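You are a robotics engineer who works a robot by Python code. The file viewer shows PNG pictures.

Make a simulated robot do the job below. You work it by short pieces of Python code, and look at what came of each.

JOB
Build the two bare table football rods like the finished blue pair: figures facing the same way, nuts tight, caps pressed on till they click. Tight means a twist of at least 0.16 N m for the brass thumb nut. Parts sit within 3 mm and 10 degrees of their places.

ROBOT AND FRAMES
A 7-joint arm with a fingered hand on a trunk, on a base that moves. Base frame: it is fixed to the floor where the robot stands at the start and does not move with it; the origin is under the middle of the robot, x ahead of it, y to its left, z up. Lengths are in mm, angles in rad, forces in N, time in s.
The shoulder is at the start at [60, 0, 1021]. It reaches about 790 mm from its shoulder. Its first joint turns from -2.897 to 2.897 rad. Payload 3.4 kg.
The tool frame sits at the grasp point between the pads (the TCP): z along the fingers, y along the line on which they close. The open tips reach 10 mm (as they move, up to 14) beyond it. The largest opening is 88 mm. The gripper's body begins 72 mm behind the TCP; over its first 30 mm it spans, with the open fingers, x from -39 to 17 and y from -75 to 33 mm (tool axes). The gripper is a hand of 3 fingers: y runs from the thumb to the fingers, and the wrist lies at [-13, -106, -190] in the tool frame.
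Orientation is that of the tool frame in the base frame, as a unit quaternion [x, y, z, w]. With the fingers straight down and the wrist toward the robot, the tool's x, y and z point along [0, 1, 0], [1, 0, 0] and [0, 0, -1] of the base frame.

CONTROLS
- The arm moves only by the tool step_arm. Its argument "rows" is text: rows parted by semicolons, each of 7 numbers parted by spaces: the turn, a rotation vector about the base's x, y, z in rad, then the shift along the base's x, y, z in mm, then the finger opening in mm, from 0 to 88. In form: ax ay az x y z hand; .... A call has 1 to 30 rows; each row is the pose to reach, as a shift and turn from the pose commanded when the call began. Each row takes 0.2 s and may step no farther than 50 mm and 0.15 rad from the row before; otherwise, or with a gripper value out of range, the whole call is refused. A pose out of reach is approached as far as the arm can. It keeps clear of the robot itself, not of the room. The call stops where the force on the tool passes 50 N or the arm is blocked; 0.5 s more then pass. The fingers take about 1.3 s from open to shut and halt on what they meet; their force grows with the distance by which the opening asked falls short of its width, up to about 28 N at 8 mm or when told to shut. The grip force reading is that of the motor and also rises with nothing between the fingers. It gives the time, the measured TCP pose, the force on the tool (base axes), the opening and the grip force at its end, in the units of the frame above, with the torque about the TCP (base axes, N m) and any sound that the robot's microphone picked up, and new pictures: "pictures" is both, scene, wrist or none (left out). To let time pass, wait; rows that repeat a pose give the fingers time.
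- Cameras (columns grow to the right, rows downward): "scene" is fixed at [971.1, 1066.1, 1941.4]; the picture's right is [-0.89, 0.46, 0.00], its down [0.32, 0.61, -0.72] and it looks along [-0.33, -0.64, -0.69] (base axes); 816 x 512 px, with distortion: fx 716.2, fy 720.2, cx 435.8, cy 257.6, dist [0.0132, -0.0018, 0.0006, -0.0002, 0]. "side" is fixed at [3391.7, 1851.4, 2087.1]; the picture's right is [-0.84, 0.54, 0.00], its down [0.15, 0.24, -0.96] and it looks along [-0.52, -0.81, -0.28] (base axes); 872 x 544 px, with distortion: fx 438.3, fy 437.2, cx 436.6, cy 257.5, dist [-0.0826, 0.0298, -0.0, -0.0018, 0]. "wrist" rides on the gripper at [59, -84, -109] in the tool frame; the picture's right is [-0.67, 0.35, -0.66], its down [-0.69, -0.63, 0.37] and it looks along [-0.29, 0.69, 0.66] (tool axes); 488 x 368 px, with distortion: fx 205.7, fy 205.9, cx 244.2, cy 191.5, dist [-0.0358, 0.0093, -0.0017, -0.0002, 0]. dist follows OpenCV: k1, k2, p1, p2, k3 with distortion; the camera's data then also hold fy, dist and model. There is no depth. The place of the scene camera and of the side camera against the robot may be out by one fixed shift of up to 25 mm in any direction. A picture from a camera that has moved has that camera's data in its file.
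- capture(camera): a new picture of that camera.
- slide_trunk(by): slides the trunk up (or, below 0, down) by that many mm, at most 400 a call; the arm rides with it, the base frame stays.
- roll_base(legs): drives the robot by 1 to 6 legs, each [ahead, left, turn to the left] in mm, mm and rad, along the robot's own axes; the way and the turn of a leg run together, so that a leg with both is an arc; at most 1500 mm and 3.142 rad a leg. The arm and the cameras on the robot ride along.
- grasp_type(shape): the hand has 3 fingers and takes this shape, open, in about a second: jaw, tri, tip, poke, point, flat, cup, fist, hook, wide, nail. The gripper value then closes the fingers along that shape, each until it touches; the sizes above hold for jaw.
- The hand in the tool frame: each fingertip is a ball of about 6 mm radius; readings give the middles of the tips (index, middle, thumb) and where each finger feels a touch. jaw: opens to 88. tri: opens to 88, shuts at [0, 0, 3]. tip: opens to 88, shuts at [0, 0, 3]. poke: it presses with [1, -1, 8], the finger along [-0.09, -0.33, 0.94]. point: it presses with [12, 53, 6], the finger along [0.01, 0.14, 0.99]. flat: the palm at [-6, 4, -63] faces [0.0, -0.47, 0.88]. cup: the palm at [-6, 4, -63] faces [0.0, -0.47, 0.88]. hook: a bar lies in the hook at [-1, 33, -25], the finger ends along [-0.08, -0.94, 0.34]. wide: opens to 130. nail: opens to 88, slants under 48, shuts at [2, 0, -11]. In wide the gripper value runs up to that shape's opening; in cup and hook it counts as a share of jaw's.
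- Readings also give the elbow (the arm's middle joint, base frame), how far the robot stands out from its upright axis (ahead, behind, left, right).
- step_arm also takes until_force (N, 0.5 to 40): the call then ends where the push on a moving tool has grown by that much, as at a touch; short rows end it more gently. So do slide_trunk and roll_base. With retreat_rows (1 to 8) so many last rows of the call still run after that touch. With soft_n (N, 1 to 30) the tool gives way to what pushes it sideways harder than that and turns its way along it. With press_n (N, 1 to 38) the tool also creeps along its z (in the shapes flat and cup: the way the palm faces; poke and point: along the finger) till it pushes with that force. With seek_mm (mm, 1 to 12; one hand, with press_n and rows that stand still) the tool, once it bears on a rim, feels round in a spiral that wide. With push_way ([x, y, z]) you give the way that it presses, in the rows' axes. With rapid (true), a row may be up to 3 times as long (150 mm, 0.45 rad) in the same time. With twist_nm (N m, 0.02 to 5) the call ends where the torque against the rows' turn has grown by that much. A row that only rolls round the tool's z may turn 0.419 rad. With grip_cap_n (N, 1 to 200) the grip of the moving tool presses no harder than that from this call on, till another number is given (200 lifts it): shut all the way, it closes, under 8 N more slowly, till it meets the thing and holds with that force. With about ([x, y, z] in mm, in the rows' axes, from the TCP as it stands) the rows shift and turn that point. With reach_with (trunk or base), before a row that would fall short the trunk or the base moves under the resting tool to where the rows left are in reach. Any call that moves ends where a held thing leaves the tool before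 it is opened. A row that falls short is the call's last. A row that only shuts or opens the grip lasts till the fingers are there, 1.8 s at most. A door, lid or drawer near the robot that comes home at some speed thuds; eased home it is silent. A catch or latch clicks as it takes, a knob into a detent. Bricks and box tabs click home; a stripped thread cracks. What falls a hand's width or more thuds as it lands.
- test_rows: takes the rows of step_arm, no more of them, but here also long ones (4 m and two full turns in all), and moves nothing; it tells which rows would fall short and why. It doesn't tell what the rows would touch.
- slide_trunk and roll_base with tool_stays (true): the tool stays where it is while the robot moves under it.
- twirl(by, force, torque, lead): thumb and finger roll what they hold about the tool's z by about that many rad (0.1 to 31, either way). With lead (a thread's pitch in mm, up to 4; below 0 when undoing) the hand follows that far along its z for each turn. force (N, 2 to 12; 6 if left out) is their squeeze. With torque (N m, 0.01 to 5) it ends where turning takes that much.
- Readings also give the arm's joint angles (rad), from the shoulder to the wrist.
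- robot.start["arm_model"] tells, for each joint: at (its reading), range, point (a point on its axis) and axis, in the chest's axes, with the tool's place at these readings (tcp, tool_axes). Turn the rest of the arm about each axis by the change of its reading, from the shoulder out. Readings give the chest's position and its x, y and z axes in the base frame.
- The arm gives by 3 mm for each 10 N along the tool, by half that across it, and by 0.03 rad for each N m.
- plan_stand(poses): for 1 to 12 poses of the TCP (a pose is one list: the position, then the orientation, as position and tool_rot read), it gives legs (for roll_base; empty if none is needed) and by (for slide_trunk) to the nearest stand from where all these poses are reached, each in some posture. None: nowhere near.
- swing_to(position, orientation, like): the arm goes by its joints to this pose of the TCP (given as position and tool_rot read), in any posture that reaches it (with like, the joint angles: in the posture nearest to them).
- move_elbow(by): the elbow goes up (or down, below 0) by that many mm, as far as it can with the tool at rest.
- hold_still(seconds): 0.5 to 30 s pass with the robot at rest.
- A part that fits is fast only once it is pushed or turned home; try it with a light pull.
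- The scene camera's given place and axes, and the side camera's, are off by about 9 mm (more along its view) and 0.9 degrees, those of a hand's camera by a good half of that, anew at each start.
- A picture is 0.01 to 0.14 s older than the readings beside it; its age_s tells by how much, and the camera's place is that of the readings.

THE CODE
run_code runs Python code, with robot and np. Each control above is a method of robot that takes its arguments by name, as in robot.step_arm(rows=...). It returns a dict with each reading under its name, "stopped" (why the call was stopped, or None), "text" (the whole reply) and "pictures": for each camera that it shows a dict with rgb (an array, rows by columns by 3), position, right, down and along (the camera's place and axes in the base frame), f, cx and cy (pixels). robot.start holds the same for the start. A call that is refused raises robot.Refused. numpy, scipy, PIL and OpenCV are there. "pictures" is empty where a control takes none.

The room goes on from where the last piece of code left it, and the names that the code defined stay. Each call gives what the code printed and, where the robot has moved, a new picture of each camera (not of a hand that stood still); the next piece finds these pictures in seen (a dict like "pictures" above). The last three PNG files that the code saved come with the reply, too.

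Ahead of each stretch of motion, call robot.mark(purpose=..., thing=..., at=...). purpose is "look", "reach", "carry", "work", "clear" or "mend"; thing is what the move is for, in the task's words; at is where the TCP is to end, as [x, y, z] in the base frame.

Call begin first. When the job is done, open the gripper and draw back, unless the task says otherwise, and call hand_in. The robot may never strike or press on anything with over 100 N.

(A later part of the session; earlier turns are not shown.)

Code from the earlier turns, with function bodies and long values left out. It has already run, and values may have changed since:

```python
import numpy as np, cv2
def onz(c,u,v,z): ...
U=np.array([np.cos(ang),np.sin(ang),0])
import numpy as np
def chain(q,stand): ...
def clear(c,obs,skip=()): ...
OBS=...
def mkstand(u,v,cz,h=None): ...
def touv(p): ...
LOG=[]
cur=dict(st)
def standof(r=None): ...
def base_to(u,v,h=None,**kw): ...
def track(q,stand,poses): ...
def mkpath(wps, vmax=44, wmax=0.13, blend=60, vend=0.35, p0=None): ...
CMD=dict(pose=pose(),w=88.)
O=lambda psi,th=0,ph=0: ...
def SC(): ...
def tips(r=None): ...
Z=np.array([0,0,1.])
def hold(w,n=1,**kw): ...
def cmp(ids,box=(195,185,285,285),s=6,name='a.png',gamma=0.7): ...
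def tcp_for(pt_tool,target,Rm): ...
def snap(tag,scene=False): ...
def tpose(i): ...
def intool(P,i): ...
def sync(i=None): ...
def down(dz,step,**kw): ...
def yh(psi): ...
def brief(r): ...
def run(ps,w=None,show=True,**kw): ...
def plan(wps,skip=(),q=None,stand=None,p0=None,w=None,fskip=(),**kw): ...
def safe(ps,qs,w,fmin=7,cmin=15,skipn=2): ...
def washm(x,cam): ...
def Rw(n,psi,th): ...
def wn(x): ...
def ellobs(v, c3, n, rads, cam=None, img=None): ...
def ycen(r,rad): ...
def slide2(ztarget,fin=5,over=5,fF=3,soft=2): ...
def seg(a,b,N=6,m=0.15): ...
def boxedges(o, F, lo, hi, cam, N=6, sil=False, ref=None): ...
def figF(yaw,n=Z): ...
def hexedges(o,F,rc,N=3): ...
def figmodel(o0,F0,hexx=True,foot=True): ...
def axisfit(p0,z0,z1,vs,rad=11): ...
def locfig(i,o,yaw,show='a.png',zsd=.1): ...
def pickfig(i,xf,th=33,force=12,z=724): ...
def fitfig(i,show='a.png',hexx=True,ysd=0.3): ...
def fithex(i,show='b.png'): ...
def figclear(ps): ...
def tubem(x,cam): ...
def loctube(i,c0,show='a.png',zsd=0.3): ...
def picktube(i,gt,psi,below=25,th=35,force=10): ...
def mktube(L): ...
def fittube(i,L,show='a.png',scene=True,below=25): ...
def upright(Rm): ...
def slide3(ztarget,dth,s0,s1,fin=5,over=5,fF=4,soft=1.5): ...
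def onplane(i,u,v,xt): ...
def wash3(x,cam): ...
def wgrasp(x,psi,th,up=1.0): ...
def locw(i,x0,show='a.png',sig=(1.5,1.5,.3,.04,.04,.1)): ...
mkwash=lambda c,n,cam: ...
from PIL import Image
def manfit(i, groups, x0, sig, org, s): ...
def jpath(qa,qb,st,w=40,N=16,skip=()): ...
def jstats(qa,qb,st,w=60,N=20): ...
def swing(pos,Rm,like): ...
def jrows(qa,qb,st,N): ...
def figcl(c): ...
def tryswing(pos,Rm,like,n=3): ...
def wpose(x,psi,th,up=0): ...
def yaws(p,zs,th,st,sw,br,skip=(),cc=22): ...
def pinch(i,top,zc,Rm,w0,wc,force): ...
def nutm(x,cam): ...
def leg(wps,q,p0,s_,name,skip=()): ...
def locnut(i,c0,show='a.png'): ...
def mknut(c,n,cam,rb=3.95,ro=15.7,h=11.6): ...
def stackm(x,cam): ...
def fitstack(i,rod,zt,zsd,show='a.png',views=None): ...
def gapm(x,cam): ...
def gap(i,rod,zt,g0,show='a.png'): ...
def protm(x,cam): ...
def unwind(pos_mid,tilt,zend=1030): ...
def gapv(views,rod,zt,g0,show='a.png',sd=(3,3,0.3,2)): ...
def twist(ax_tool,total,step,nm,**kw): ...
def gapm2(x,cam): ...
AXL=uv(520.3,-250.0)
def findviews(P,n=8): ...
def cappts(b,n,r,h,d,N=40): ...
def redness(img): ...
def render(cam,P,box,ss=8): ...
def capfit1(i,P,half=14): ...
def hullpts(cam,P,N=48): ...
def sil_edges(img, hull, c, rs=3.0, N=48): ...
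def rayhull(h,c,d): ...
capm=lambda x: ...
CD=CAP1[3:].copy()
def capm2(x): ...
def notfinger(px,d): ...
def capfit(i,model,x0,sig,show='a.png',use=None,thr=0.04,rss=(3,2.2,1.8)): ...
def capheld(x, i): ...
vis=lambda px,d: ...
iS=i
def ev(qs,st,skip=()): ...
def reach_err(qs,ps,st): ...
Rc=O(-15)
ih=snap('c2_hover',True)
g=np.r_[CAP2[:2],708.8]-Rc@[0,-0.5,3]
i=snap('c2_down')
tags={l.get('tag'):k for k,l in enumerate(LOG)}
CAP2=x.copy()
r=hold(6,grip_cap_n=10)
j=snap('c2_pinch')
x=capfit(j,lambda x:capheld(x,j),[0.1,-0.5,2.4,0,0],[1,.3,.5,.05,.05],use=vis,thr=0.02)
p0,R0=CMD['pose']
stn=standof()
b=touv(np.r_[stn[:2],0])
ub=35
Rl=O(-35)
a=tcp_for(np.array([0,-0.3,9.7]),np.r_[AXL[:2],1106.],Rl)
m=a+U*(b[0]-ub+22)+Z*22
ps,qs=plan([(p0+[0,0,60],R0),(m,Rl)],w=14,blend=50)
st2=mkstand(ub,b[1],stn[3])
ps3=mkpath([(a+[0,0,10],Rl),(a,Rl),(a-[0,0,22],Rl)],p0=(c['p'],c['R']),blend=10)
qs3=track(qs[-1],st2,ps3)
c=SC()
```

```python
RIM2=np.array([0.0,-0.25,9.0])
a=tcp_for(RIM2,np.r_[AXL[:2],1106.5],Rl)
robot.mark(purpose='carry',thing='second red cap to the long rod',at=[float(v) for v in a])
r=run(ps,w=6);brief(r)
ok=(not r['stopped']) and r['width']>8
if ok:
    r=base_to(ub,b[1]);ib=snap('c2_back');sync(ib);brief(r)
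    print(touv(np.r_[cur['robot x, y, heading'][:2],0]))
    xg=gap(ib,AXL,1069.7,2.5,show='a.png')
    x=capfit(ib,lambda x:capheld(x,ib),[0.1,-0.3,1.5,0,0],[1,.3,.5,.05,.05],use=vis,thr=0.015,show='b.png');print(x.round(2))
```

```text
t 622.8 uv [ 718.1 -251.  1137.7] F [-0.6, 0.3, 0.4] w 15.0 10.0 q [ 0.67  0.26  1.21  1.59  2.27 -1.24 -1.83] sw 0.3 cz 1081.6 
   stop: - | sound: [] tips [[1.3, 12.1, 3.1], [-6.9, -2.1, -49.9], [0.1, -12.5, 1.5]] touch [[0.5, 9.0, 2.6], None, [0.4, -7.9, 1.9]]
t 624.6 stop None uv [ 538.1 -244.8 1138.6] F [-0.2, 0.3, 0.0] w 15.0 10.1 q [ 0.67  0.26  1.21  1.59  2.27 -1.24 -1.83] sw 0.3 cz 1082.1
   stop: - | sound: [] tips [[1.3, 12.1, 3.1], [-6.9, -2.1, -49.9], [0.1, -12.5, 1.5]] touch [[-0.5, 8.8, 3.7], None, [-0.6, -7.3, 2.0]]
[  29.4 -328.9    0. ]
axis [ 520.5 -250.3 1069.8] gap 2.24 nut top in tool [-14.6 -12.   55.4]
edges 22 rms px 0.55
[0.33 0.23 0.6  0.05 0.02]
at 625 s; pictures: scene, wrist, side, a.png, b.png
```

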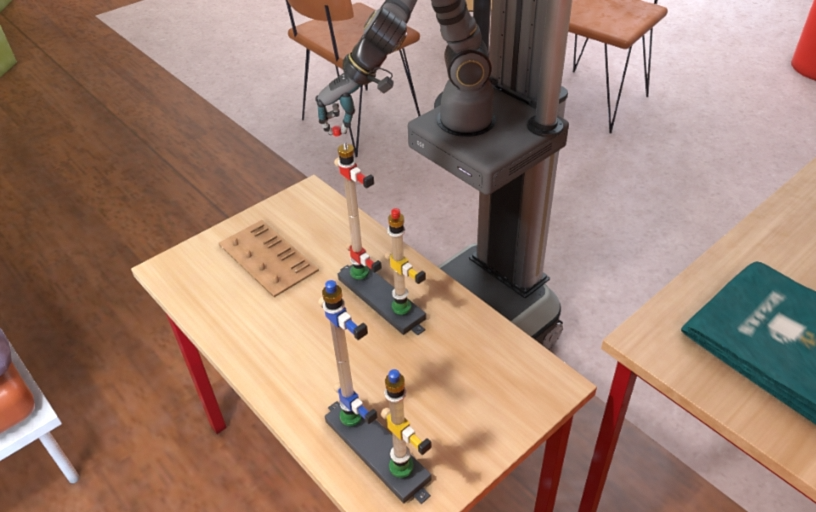

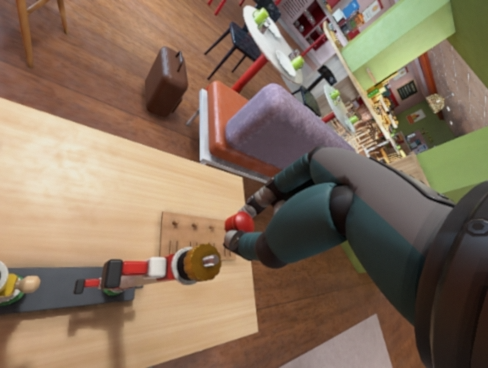

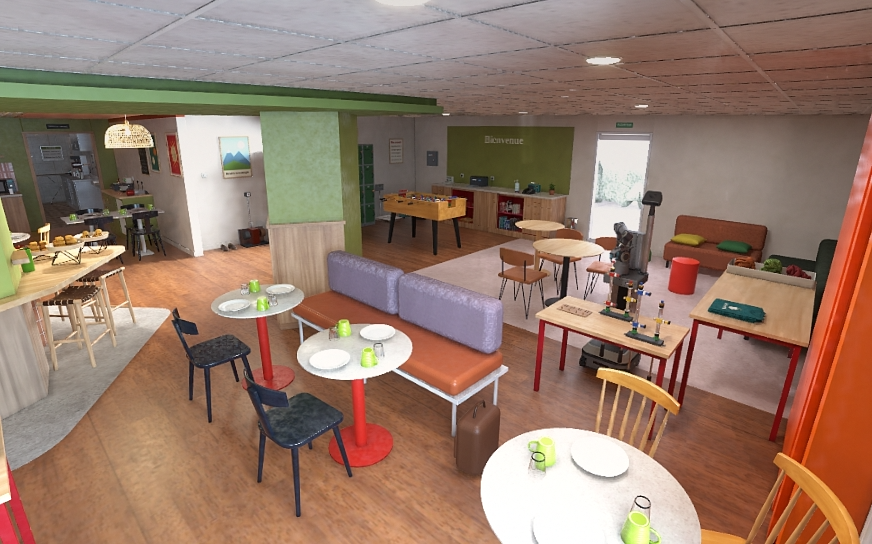

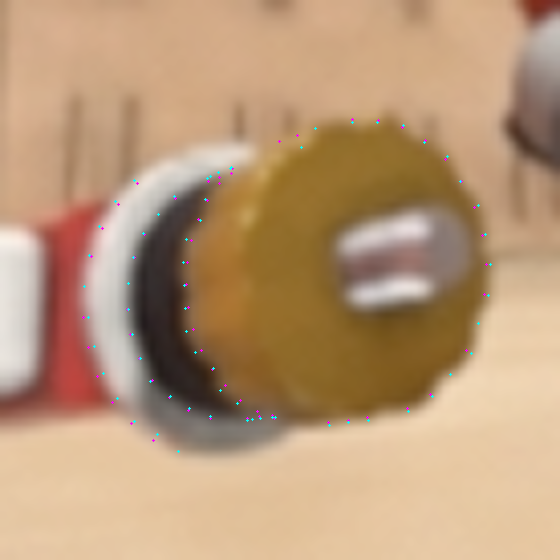

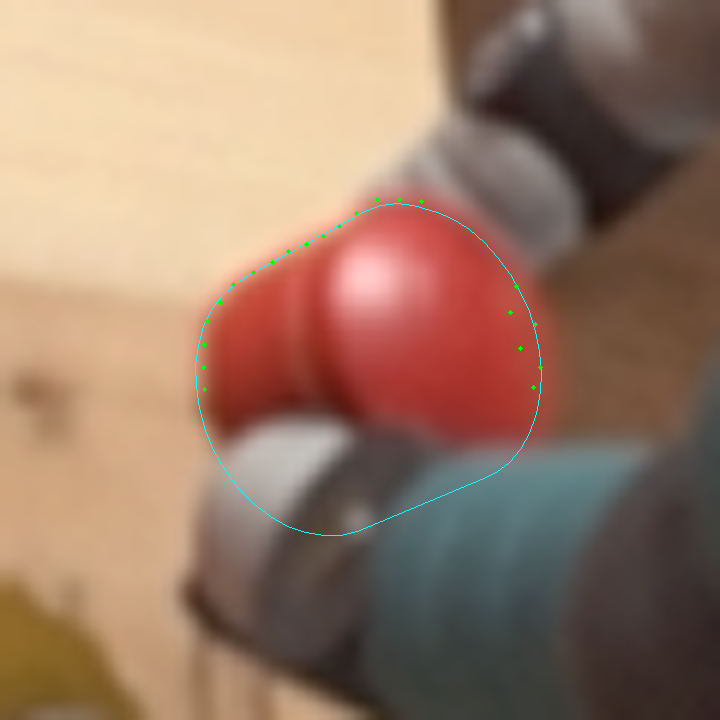

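```python
RIM2=np.array([0.05,0.2,8.5]);AXL2=np.r_[xg[:2],0];ZT=1098.
a=tcp_for(RIM2,np.r_[AXL2[:2],ZT+5.5],Rl)
p0,R0=CMD['pose']
ps=mkpath([(a+[0,0,12],Rl),(a,Rl)],vmax=12,blend=8,p0=CMD['pose'])
robot.mark(purpose='carry',thing='second red cap onto the long rod',at=[float(v) for v in a])
r=run(ps,w=6,grip_cap_n=14);brief(r)
iL=snap('c2_overL')
xg=gap(iL,AXL2,1069.7,2.3,show='a.png')
print('axis in tool at tip',intool(np.r_[xg[:2],ZT],iL).round(2),'tool z tilt',np.degrees(tpose(iL)[1][:2,2]).round(2))
x=capfit(iL,lambda x:capheld(x,iL),[0.1,0,1.2,0,0],[1,.3,.5,.05,.05],use=vis,thr=0.015,show='b.png');print(x.round(2))
cmp([iS,iL],box=(170,185,280,275),s=7,name='c.png')
```

```text
t 626.0 uv [ 520.6 -250.5 1111.7] F [-1.4, 1.3, 0.4] w 14.3 14.0 q [ 0.79  0.15  1.24  1.75  2.35 -1.11 -1.82] sw 0.16 cz 1082.1 
   stop: - | sound: [] tips [[0.8, 11.4, 3.1], [-6.9, -2.1, -49.9], [0.1, -12.5, 1.5]] touch [[0.6, 7.9, 2.7], None, [0.0, -8.3, 2.1]]
axis [ 520.3 -250.5 1069.8] gap 1.89 nut top in tool [ 0.2 -0.9 28.1]
axis in tool at tip [ 0.21 -0.9  13.35] tool z tilt [0.13 0.12]
edges 21 rms px 0.48
[0.11 0.36 0.71 0.06 0.03]
at 626 s; pictures: scene, wrist, side, a.png, b.png, c.png
```

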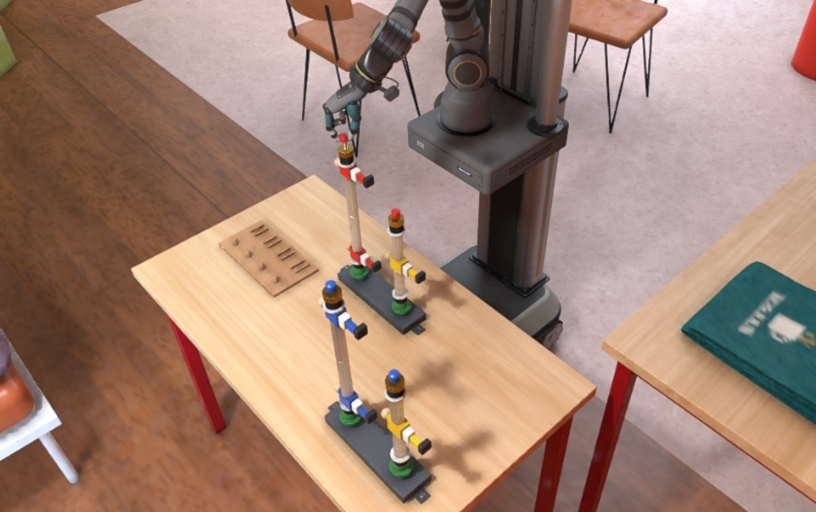

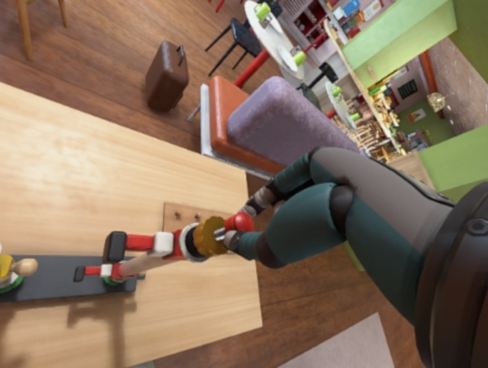

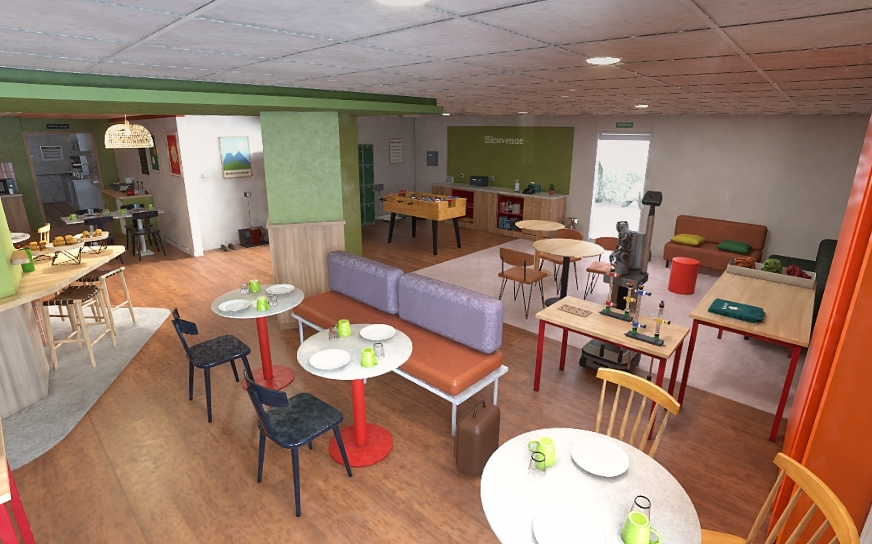

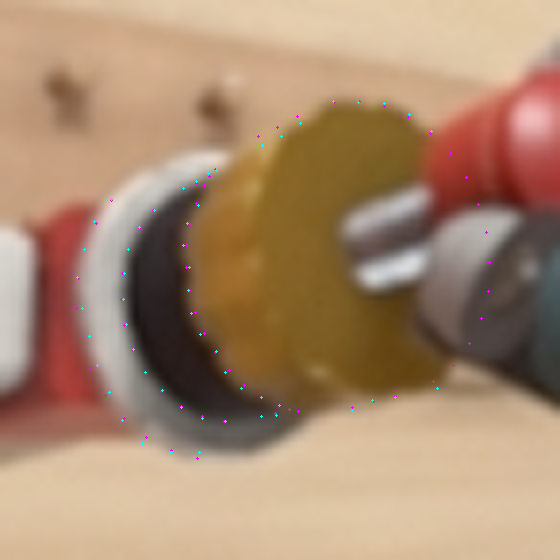

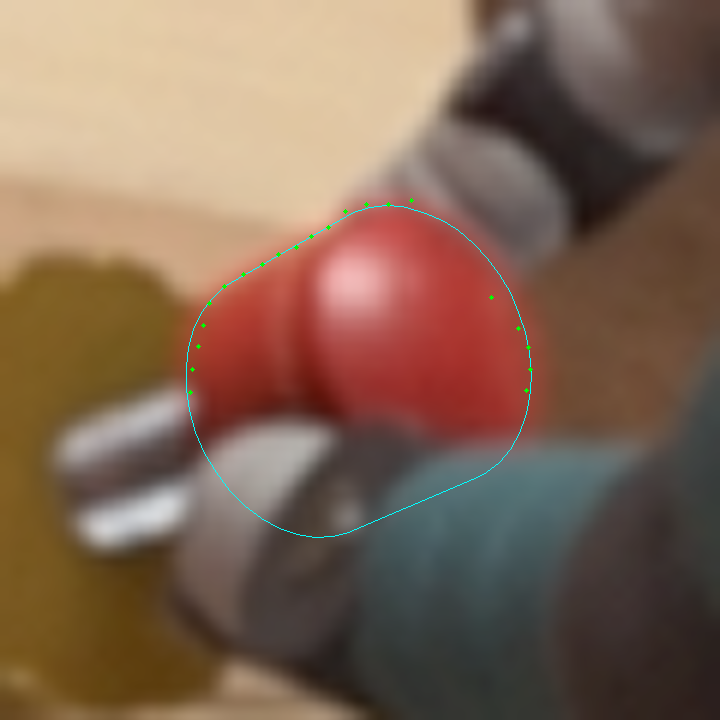

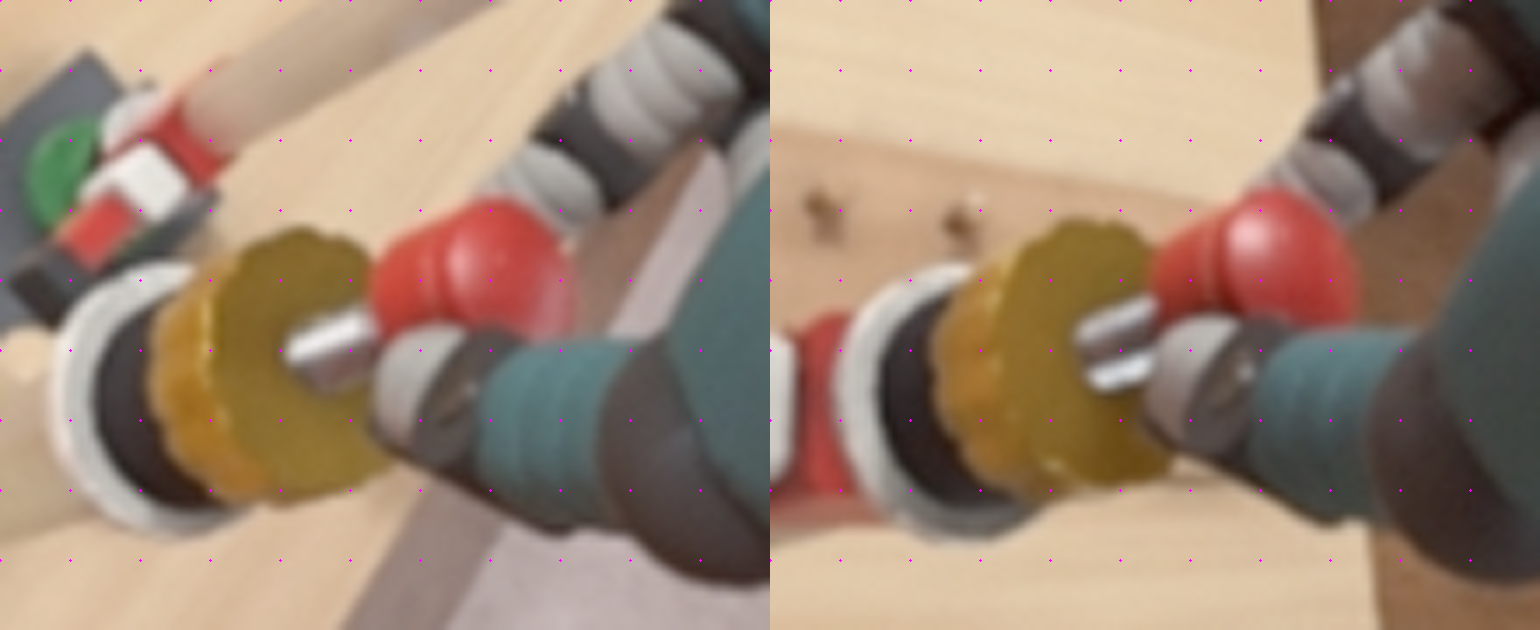

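```python
sync(iL);p0,R0=CMD['pose']
a=tcp_for(np.array([-0.15,-0.05,8.3]),np.r_[xg[:2],ZT],R0)
robot.mark(purpose='carry',thing='second red cap onto the long rod',at=[float(v) for v in a-[0,0,8]])
ps=[(np.r_[a[:2],z],R0) for z in np.arange(p0[2]-2,a[2]-10.6,-2.2)]
print([round(float(p[2]),1) for p,_ in ps],a)
r=run(ps,w=6,until_force=3,grip_cap_n=16);brief(r)
i=snap('c2_touch');print('rim below tip',round(ZT-(tpose(i)[0][2]-8.3),1))
tags={l.get('tag'):k for k,l in enumerate(LOG)};cmp([tags['c1_touch'],i],box=(170,185,280,275),s=7,name='b.png')
```

```text
[1109.4, 1107.2, 1105.0, 1102.8, 1100.6, 1098.4, 1096.2] [ 568.33657005 -102.85362543 1106.30043808]
t 627.9 uv [ 519.5 -250.7 1101.6] F [-0.8, -2.4, -0.5] w 13.4 15.2 q [ 0.78  0.15  1.24  1.78  2.34 -1.09 -1.79] sw 0.17 cz 1082.1 | STOP stopped in row 7: the force on the tool changed by as much as was asked; the commanded pos
   stop: stopped in row 7: the force on the tool  | sound: [] tips [[0.8, 11.4, 3.1], [-7.0, -1.4, -50.4], [3.5, -11.6, 1.9]] touch [[1.9, 9.0, 3.2], None, [2.6, -7.4, 2.3]]
rim below tip 4.5
at 628 s; pictures: scene, wrist, side, b.png
```

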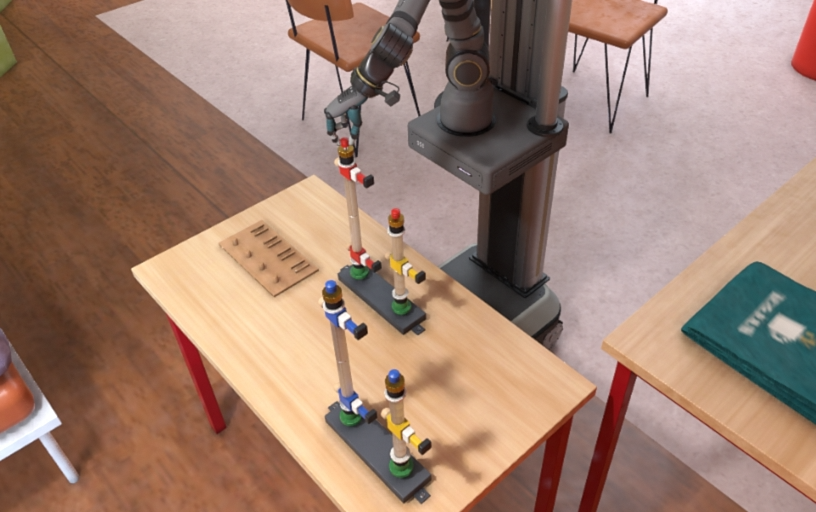

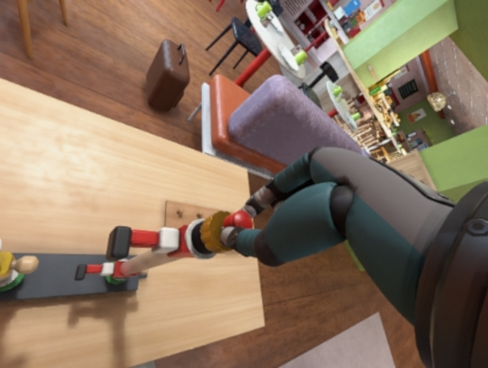

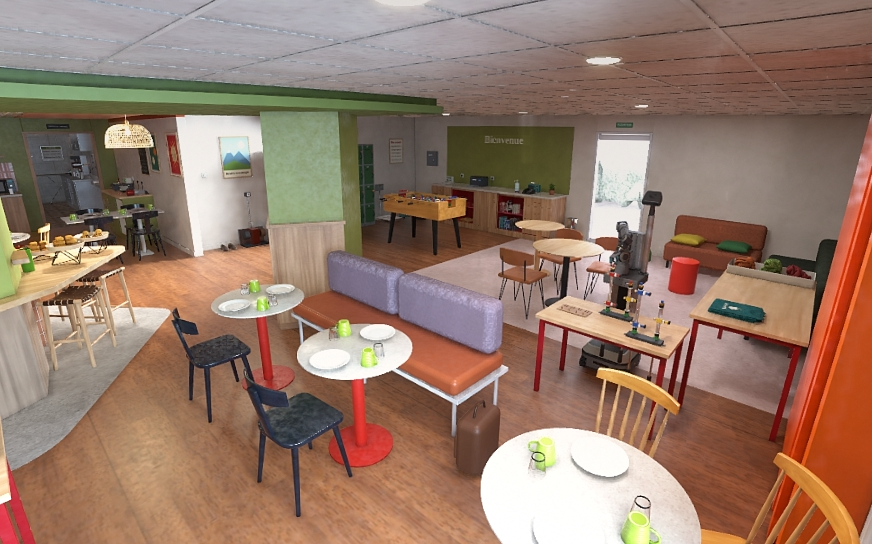

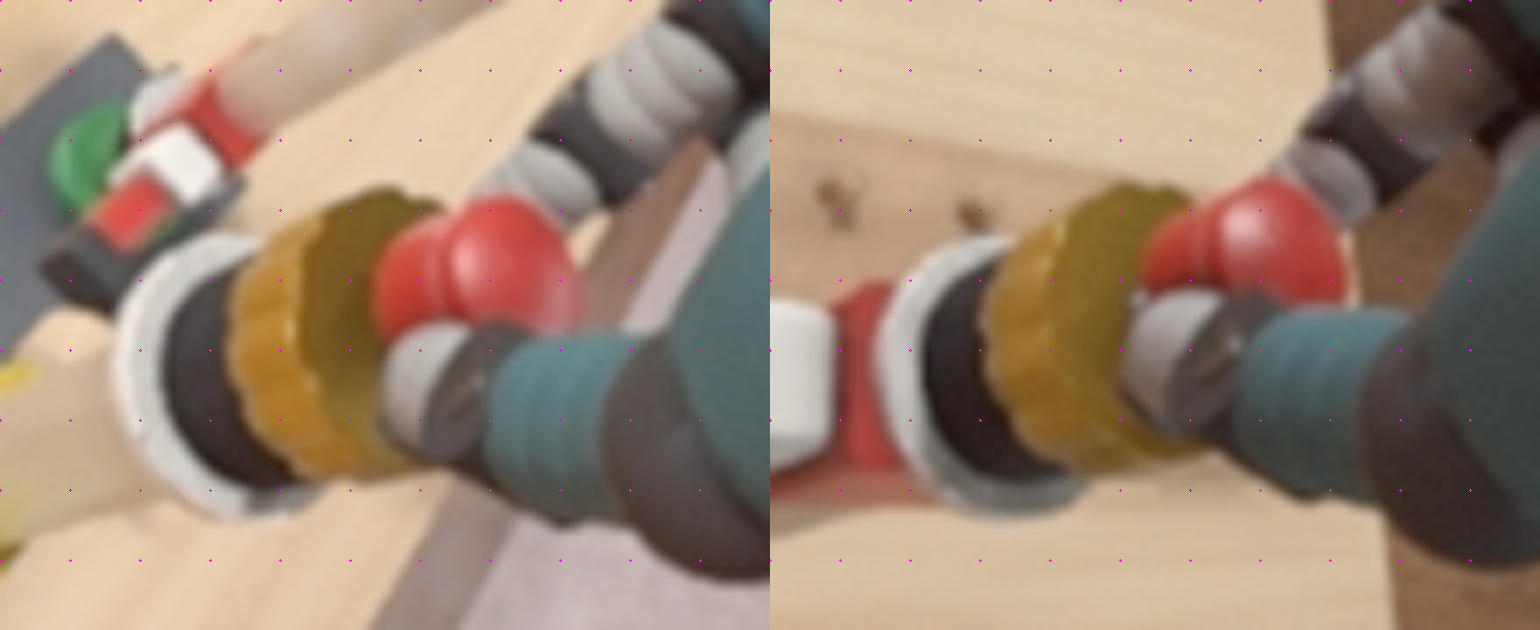

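```python
it=i
print(LOG[it]['r']['text'])
xg2=gap(it,np.r_[xg[:2],0],1069.7,2.0,show='a.png')
print('axis in tool at tip',intool(np.r_[xg2[:2],ZT],it).round(2))
vis2=lambda px,d:d[1]<0.1 and not (0.35<d[0]<0.8)
x=capfit(it,lambda x:capheld(x,it),[1.5,0.5,1.0,0,0],[1.5,.5,.7,.08,.05],use=vis2,thr=0.012,show='b.png');print(x.round(2))
r_=robot.capture(camera='scene');sc=r_['pictures']['scene']['rgb']
ims=[cv2.resize(sc[y-20:y+20,x_-20:x_+20],(480,480),interpolation=cv2.INTER_CUBIC) for x_,y in [(345,150),(396,222),(332,294)]]
Image.fromarray(np.hstack(ims)).save('c.png')
```

```text
t: 627.9
position: [567.5, -103.3, 1101.6]
tool_rot: [0.816, 0.578, 0.001, 0.001]
force: [-0.8, -2.4, -0.5]
wrist_torque: [-0.03, 0.02, -0.07]
width: 13.4
finger_force: 15.2
shape: tip
fingertips: [[0.8, 11.4, 3.1], [-7.0, -1.4, -50.4], [3.5, -11.6, 1.9]]
touch: [[1.9, 9.0, 3.2], -, [2.6, -7.4, 2.3]]
joint angles: [0.782, 0.152, 1.237, 1.78, 2.34, -1.086, -1.791]
elbow: [239.2, -292.1, 1341.1]
joints allow a turn about the tool's z of: [1.222, -0.349]
trunk travel left (down, up): [-555.0, 35.0]
robot x, y, heading: [116.0, -309.2, 0.271]
stands out: [523.0, 274.0, 271.0, 271.0]
chest position: [118.3, -308.5, 1082.1]
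chest axes: [[0.9632, 0.2687, 0.0005], [-0.2687, 0.9632, -0.0004], [-0.0006, 0.0003, 1.0]]
stopped in row 7: the force on the tool changed by as much as was asked; the commanded pose now lies on the row's line, as far along as the tool got
axis [ 520.9 -251.1 1069.8] gap 1.71 nut top in tool [ 0.4  0.9 18.7]
axis in tool at tip [0.45 0.9  3.76]
edges 20 rms px 0.33
[1.11 0.66 0.82 0.1  0.04]
at 628 s; pictures: a.png, b.png, c.png
```

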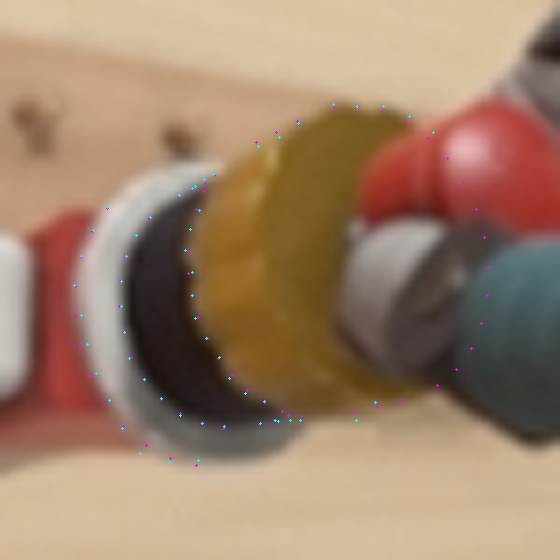

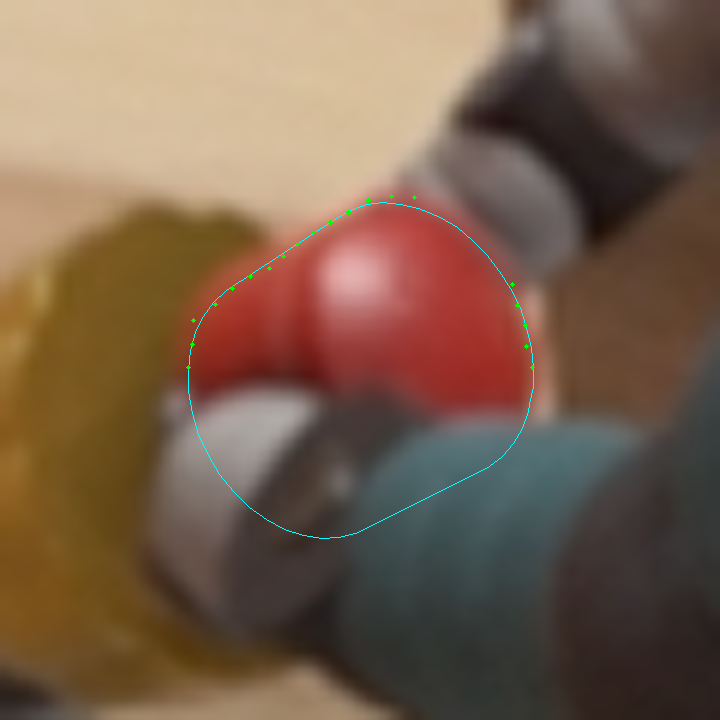

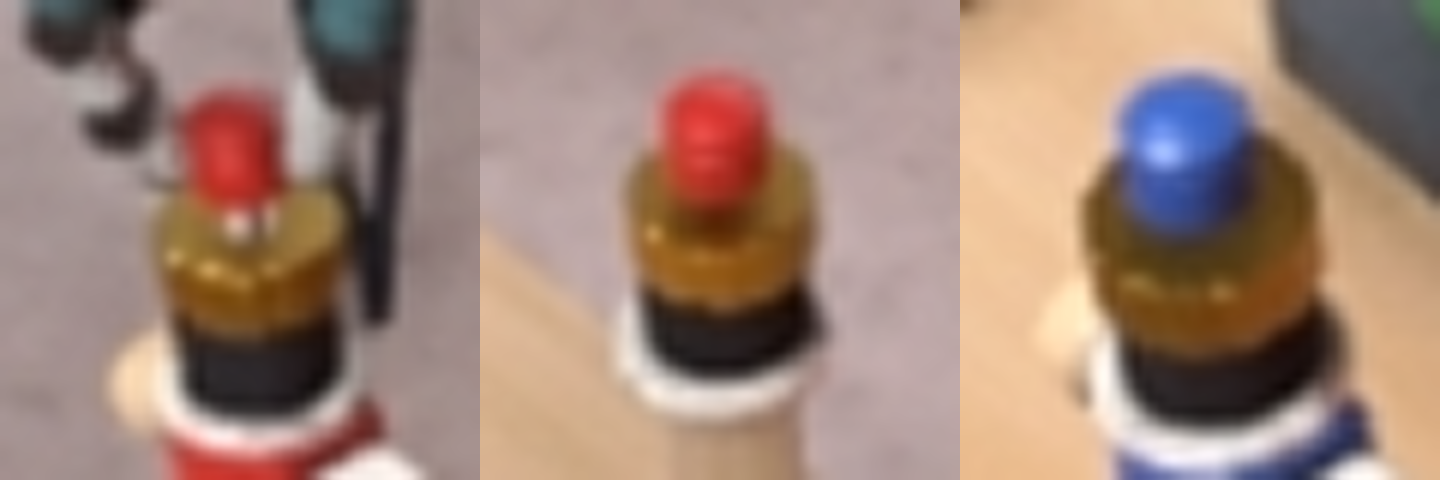

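```python
sync(it);p0,R0=CMD['pose']
a=p0+R0@np.array([-1.5,0.2,0])
robot.mark(purpose='carry',thing='second red cap onto the long rod',at=[float(v) for v in a-[0,0,4]])
ps=[(a,R0)]+[(a-[0,0,d],R0) for d in (1,2.2,3.4,4.6,5.8)]
r=run(ps,w=6,until_force=4,grip_cap_n=14);brief(r);print(r['wrist_torque'])
i=snap('c2_touch2');print('rim below tip',round(ZT-(tpose(i)[0][2]-8.3),1))
x=capfit(i,lambda x:capheld(x,i),[1.5,0.5,1.0,0,0],[1.5,.5,.7,.08,.05],use=vis2,thr=0.012,show='a.png');print(x.round(2),'axis',intool(np.r_[xg2[:2],ZT],i).round(2))
cmp([it,i],box=(170,185,280,275),s=7,name='b.png')
```

```text
t 629.4 uv [ 520.5 -250.9 1099. ] F [0.9, -0.7, 4.7] w 13.5 13.6 q [ 0.78  0.15  1.23  1.79  2.33 -1.07 -1.78] sw 0.17 cz 1082.2 
   stop: - | sound: [] tips [[-0.2, 10.9, 3.3], [-7.0, -1.4, -50.4], [0.3, -12.4, 1.2]] touch [[0.9, 9.3, 2.9], None, [1.1, -7.8, 2.1]]
[-0.02, 0.01, 0.01]
rim below tip 8.4
edges 20 rms px 0.6
[0.22 0.92 0.61 0.14 0.01] axis [ 0.41  1.18 -0.06]
at 629 s; pictures: scene, wrist, side, a.png, b.png
```

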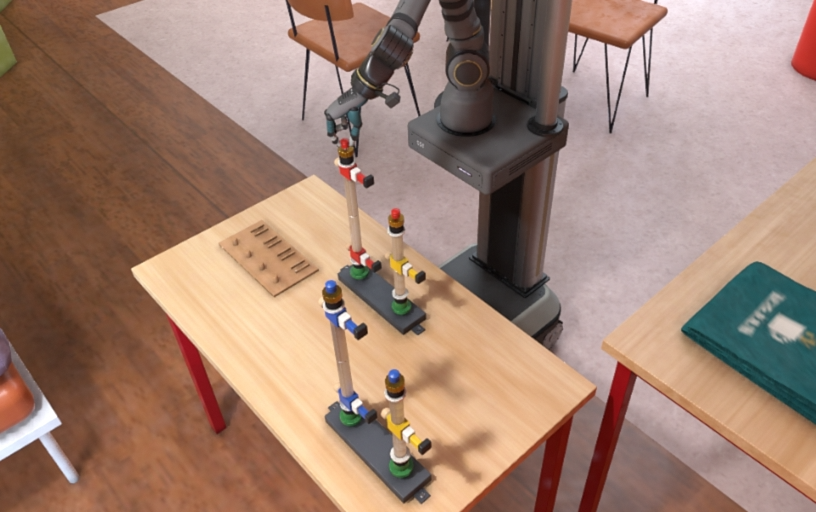

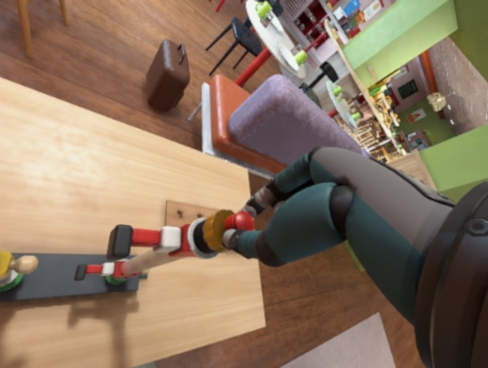

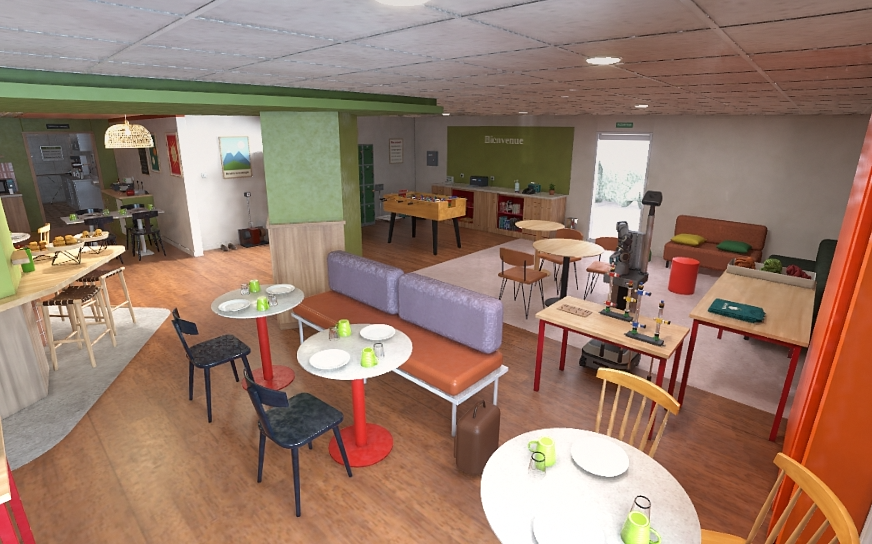

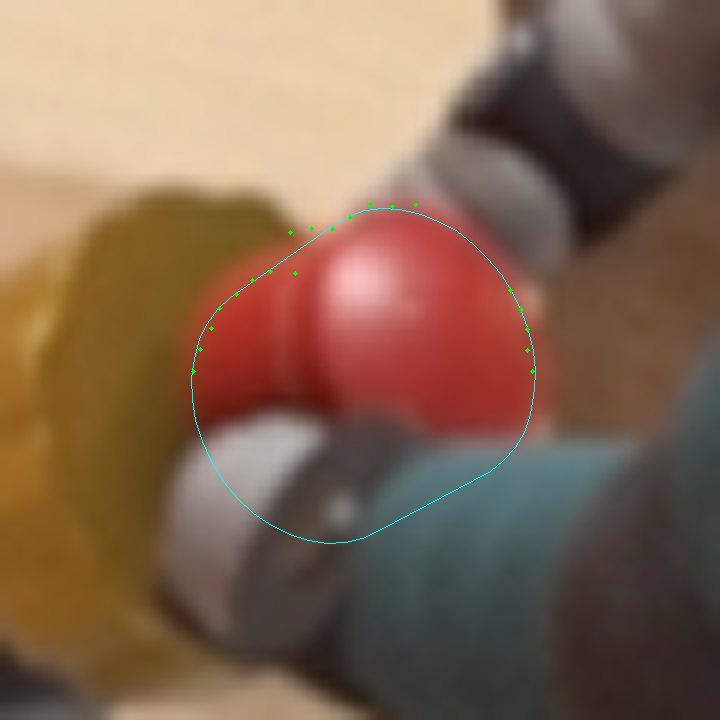

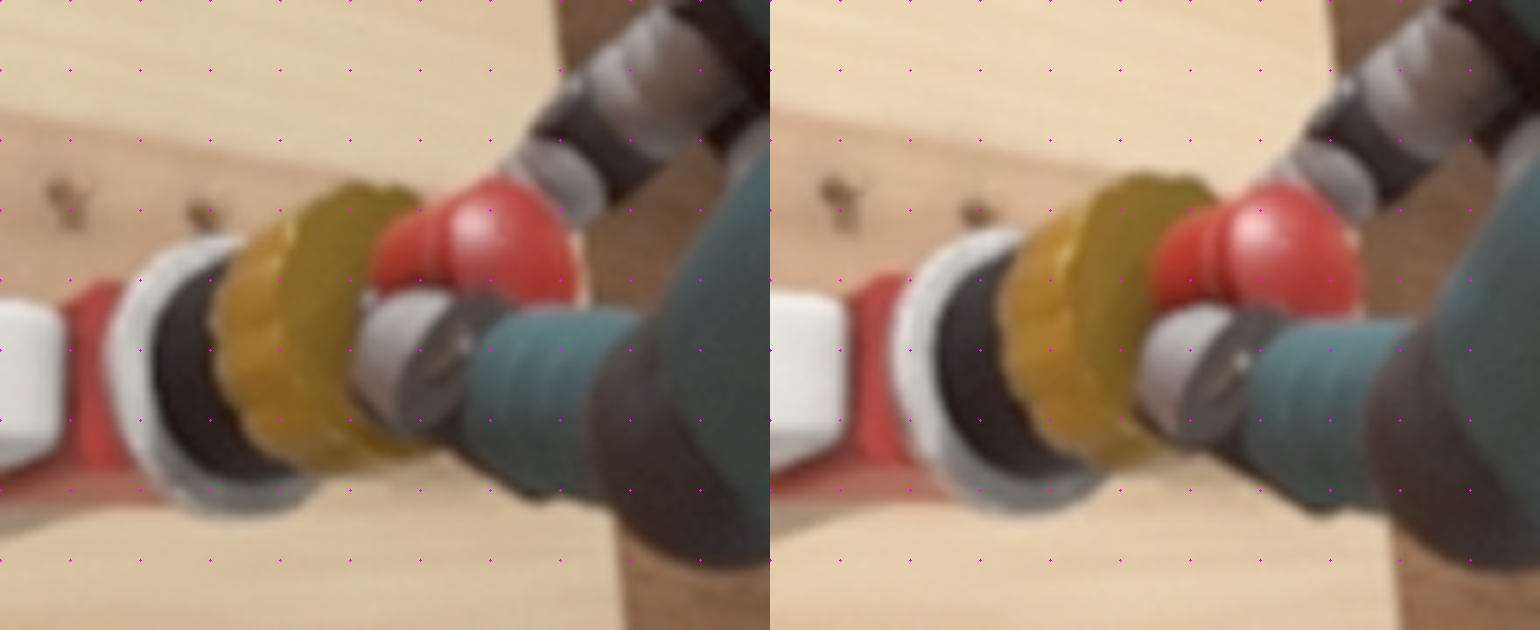

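```python
p0,R0=CMD['pose']
robot.mark(purpose='work',thing='press the red cap onto the long rod till it clicks',at=[float(v) for v in p0-[0,0,2]])
r=down(7.5,1.25,w=4,until_force=13,grip_cap_n=18);brief(r);print(r['wrist_torque'],r.get('heard'))
i=snap('c2_press');print('rim below tip',round(ZT-(tpose(i)[0][2]-8.3),1),'cmd z',CMD['pose'][0][2],LOG[i]['r']['fingertips'])
cmp([tags['c1_press'],i],box=(170,185,280,275),s=7,name='b.png')
```

```text
t 630.8 uv [ 520.4 -250.6 1093.3] F [1.1, 1.1, 13.1] w 14.1 18.3 q [ 0.78  0.16  1.23  1.8   2.32 -1.06 -1.77] sw 0.17 cz 1080.7 
   EXTRA {'heard': 'snap'}
   stop: - | sound: ['heard: snap'] tips [[2.0, 10.5, 2.8], [-7.0, -1.4, -50.4], [-0.3, -11.3, 2.2]] touch [[2.0, 9.4, 2.9], None, [-0.3, -8.4, 1.9]]
[0.05, -0.05, -0.01] snap
rim below tip 12.2 cmd z 1088.4521034897718 [[2.0, 10.5, 2.8], [-7.0, -1.4, -50.4], [-0.3, -11.3, 2.2]]
at 631 s; pictures: scene, wrist, side, b.png
```

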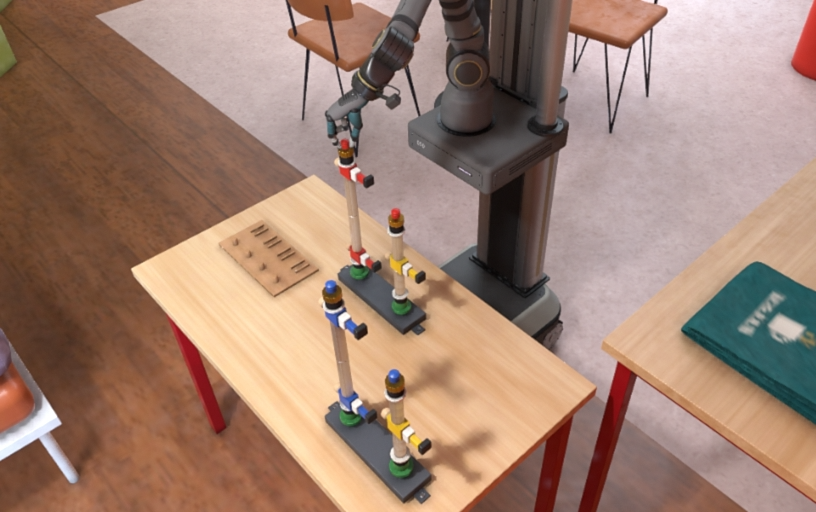

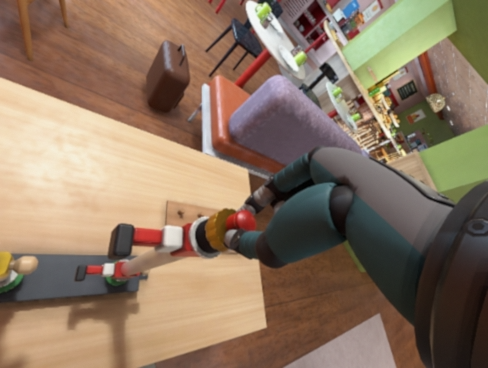

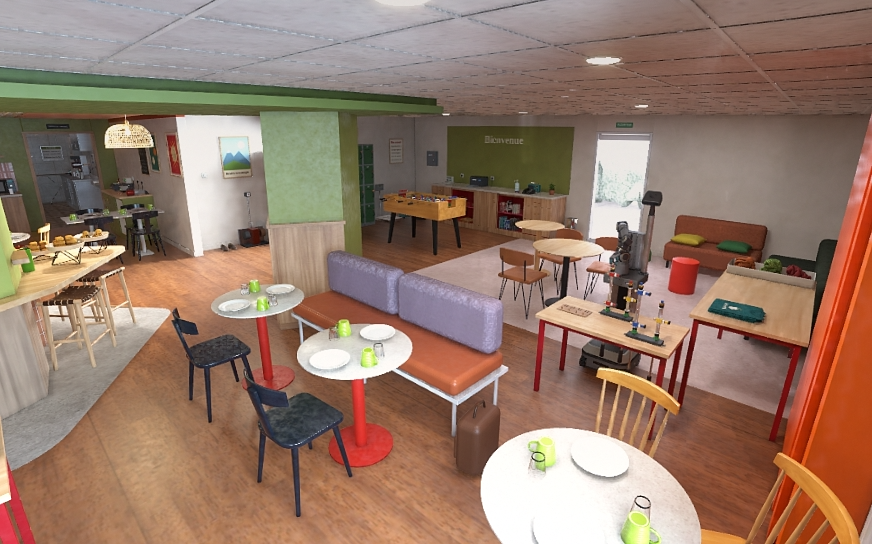

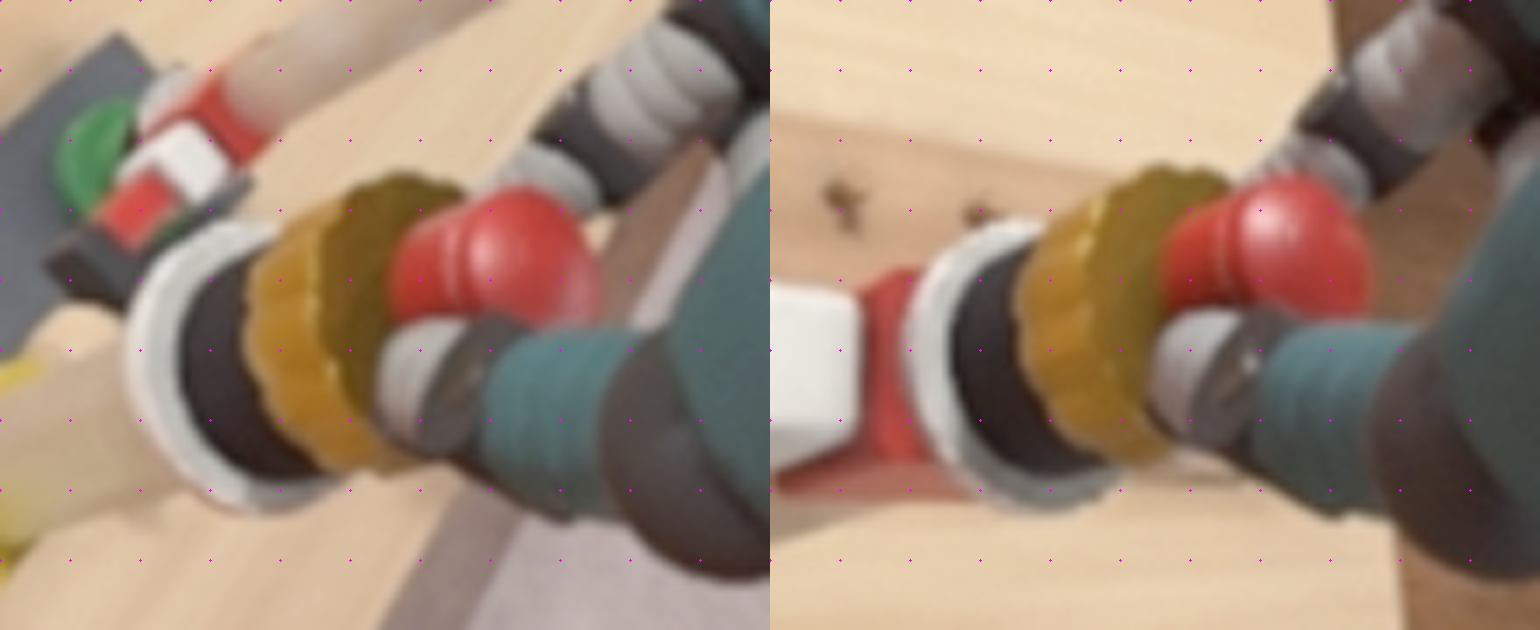

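```python
p0,R0=CMD['pose']
robot.mark(purpose='work',thing='try the red cap on the long rod with a light pull',at=[float(v) for v in p0+[0,0,7]])
r=run([(p0+[0,0,d],R0) for d in (4,7,9,10.2)],w=4);brief(r)
i=snap('c2_pull');print(touv(tpose(i)[0]),LOG[i]['r']['force'])
cmp([i-1,i],box=(170,185,280,275),s=7,name='b.png')
```

```text
t 632.0 uv [ 519.1 -251.5 1097.1] F [1.5, 0.9, -3.8] w 12.6 17.5 q [ 0.79  0.15  1.24  1.8   2.34 -1.07 -1.79] sw 0.16 cz 1082.3 
   stop: - | sound: [] tips [[2.0, 10.5, 2.8], [-7.0, -1.4, -50.4], [0.5, -11.6, 2.1]] touch [[2.4, 9.3, 2.7], None, [0.9, -8.2, 1.9]]
[ 519.3 -251.4 1097. ] [1.5, 0.9, -3.8]
at 632 s; pictures: scene, wrist, side, b.png
```

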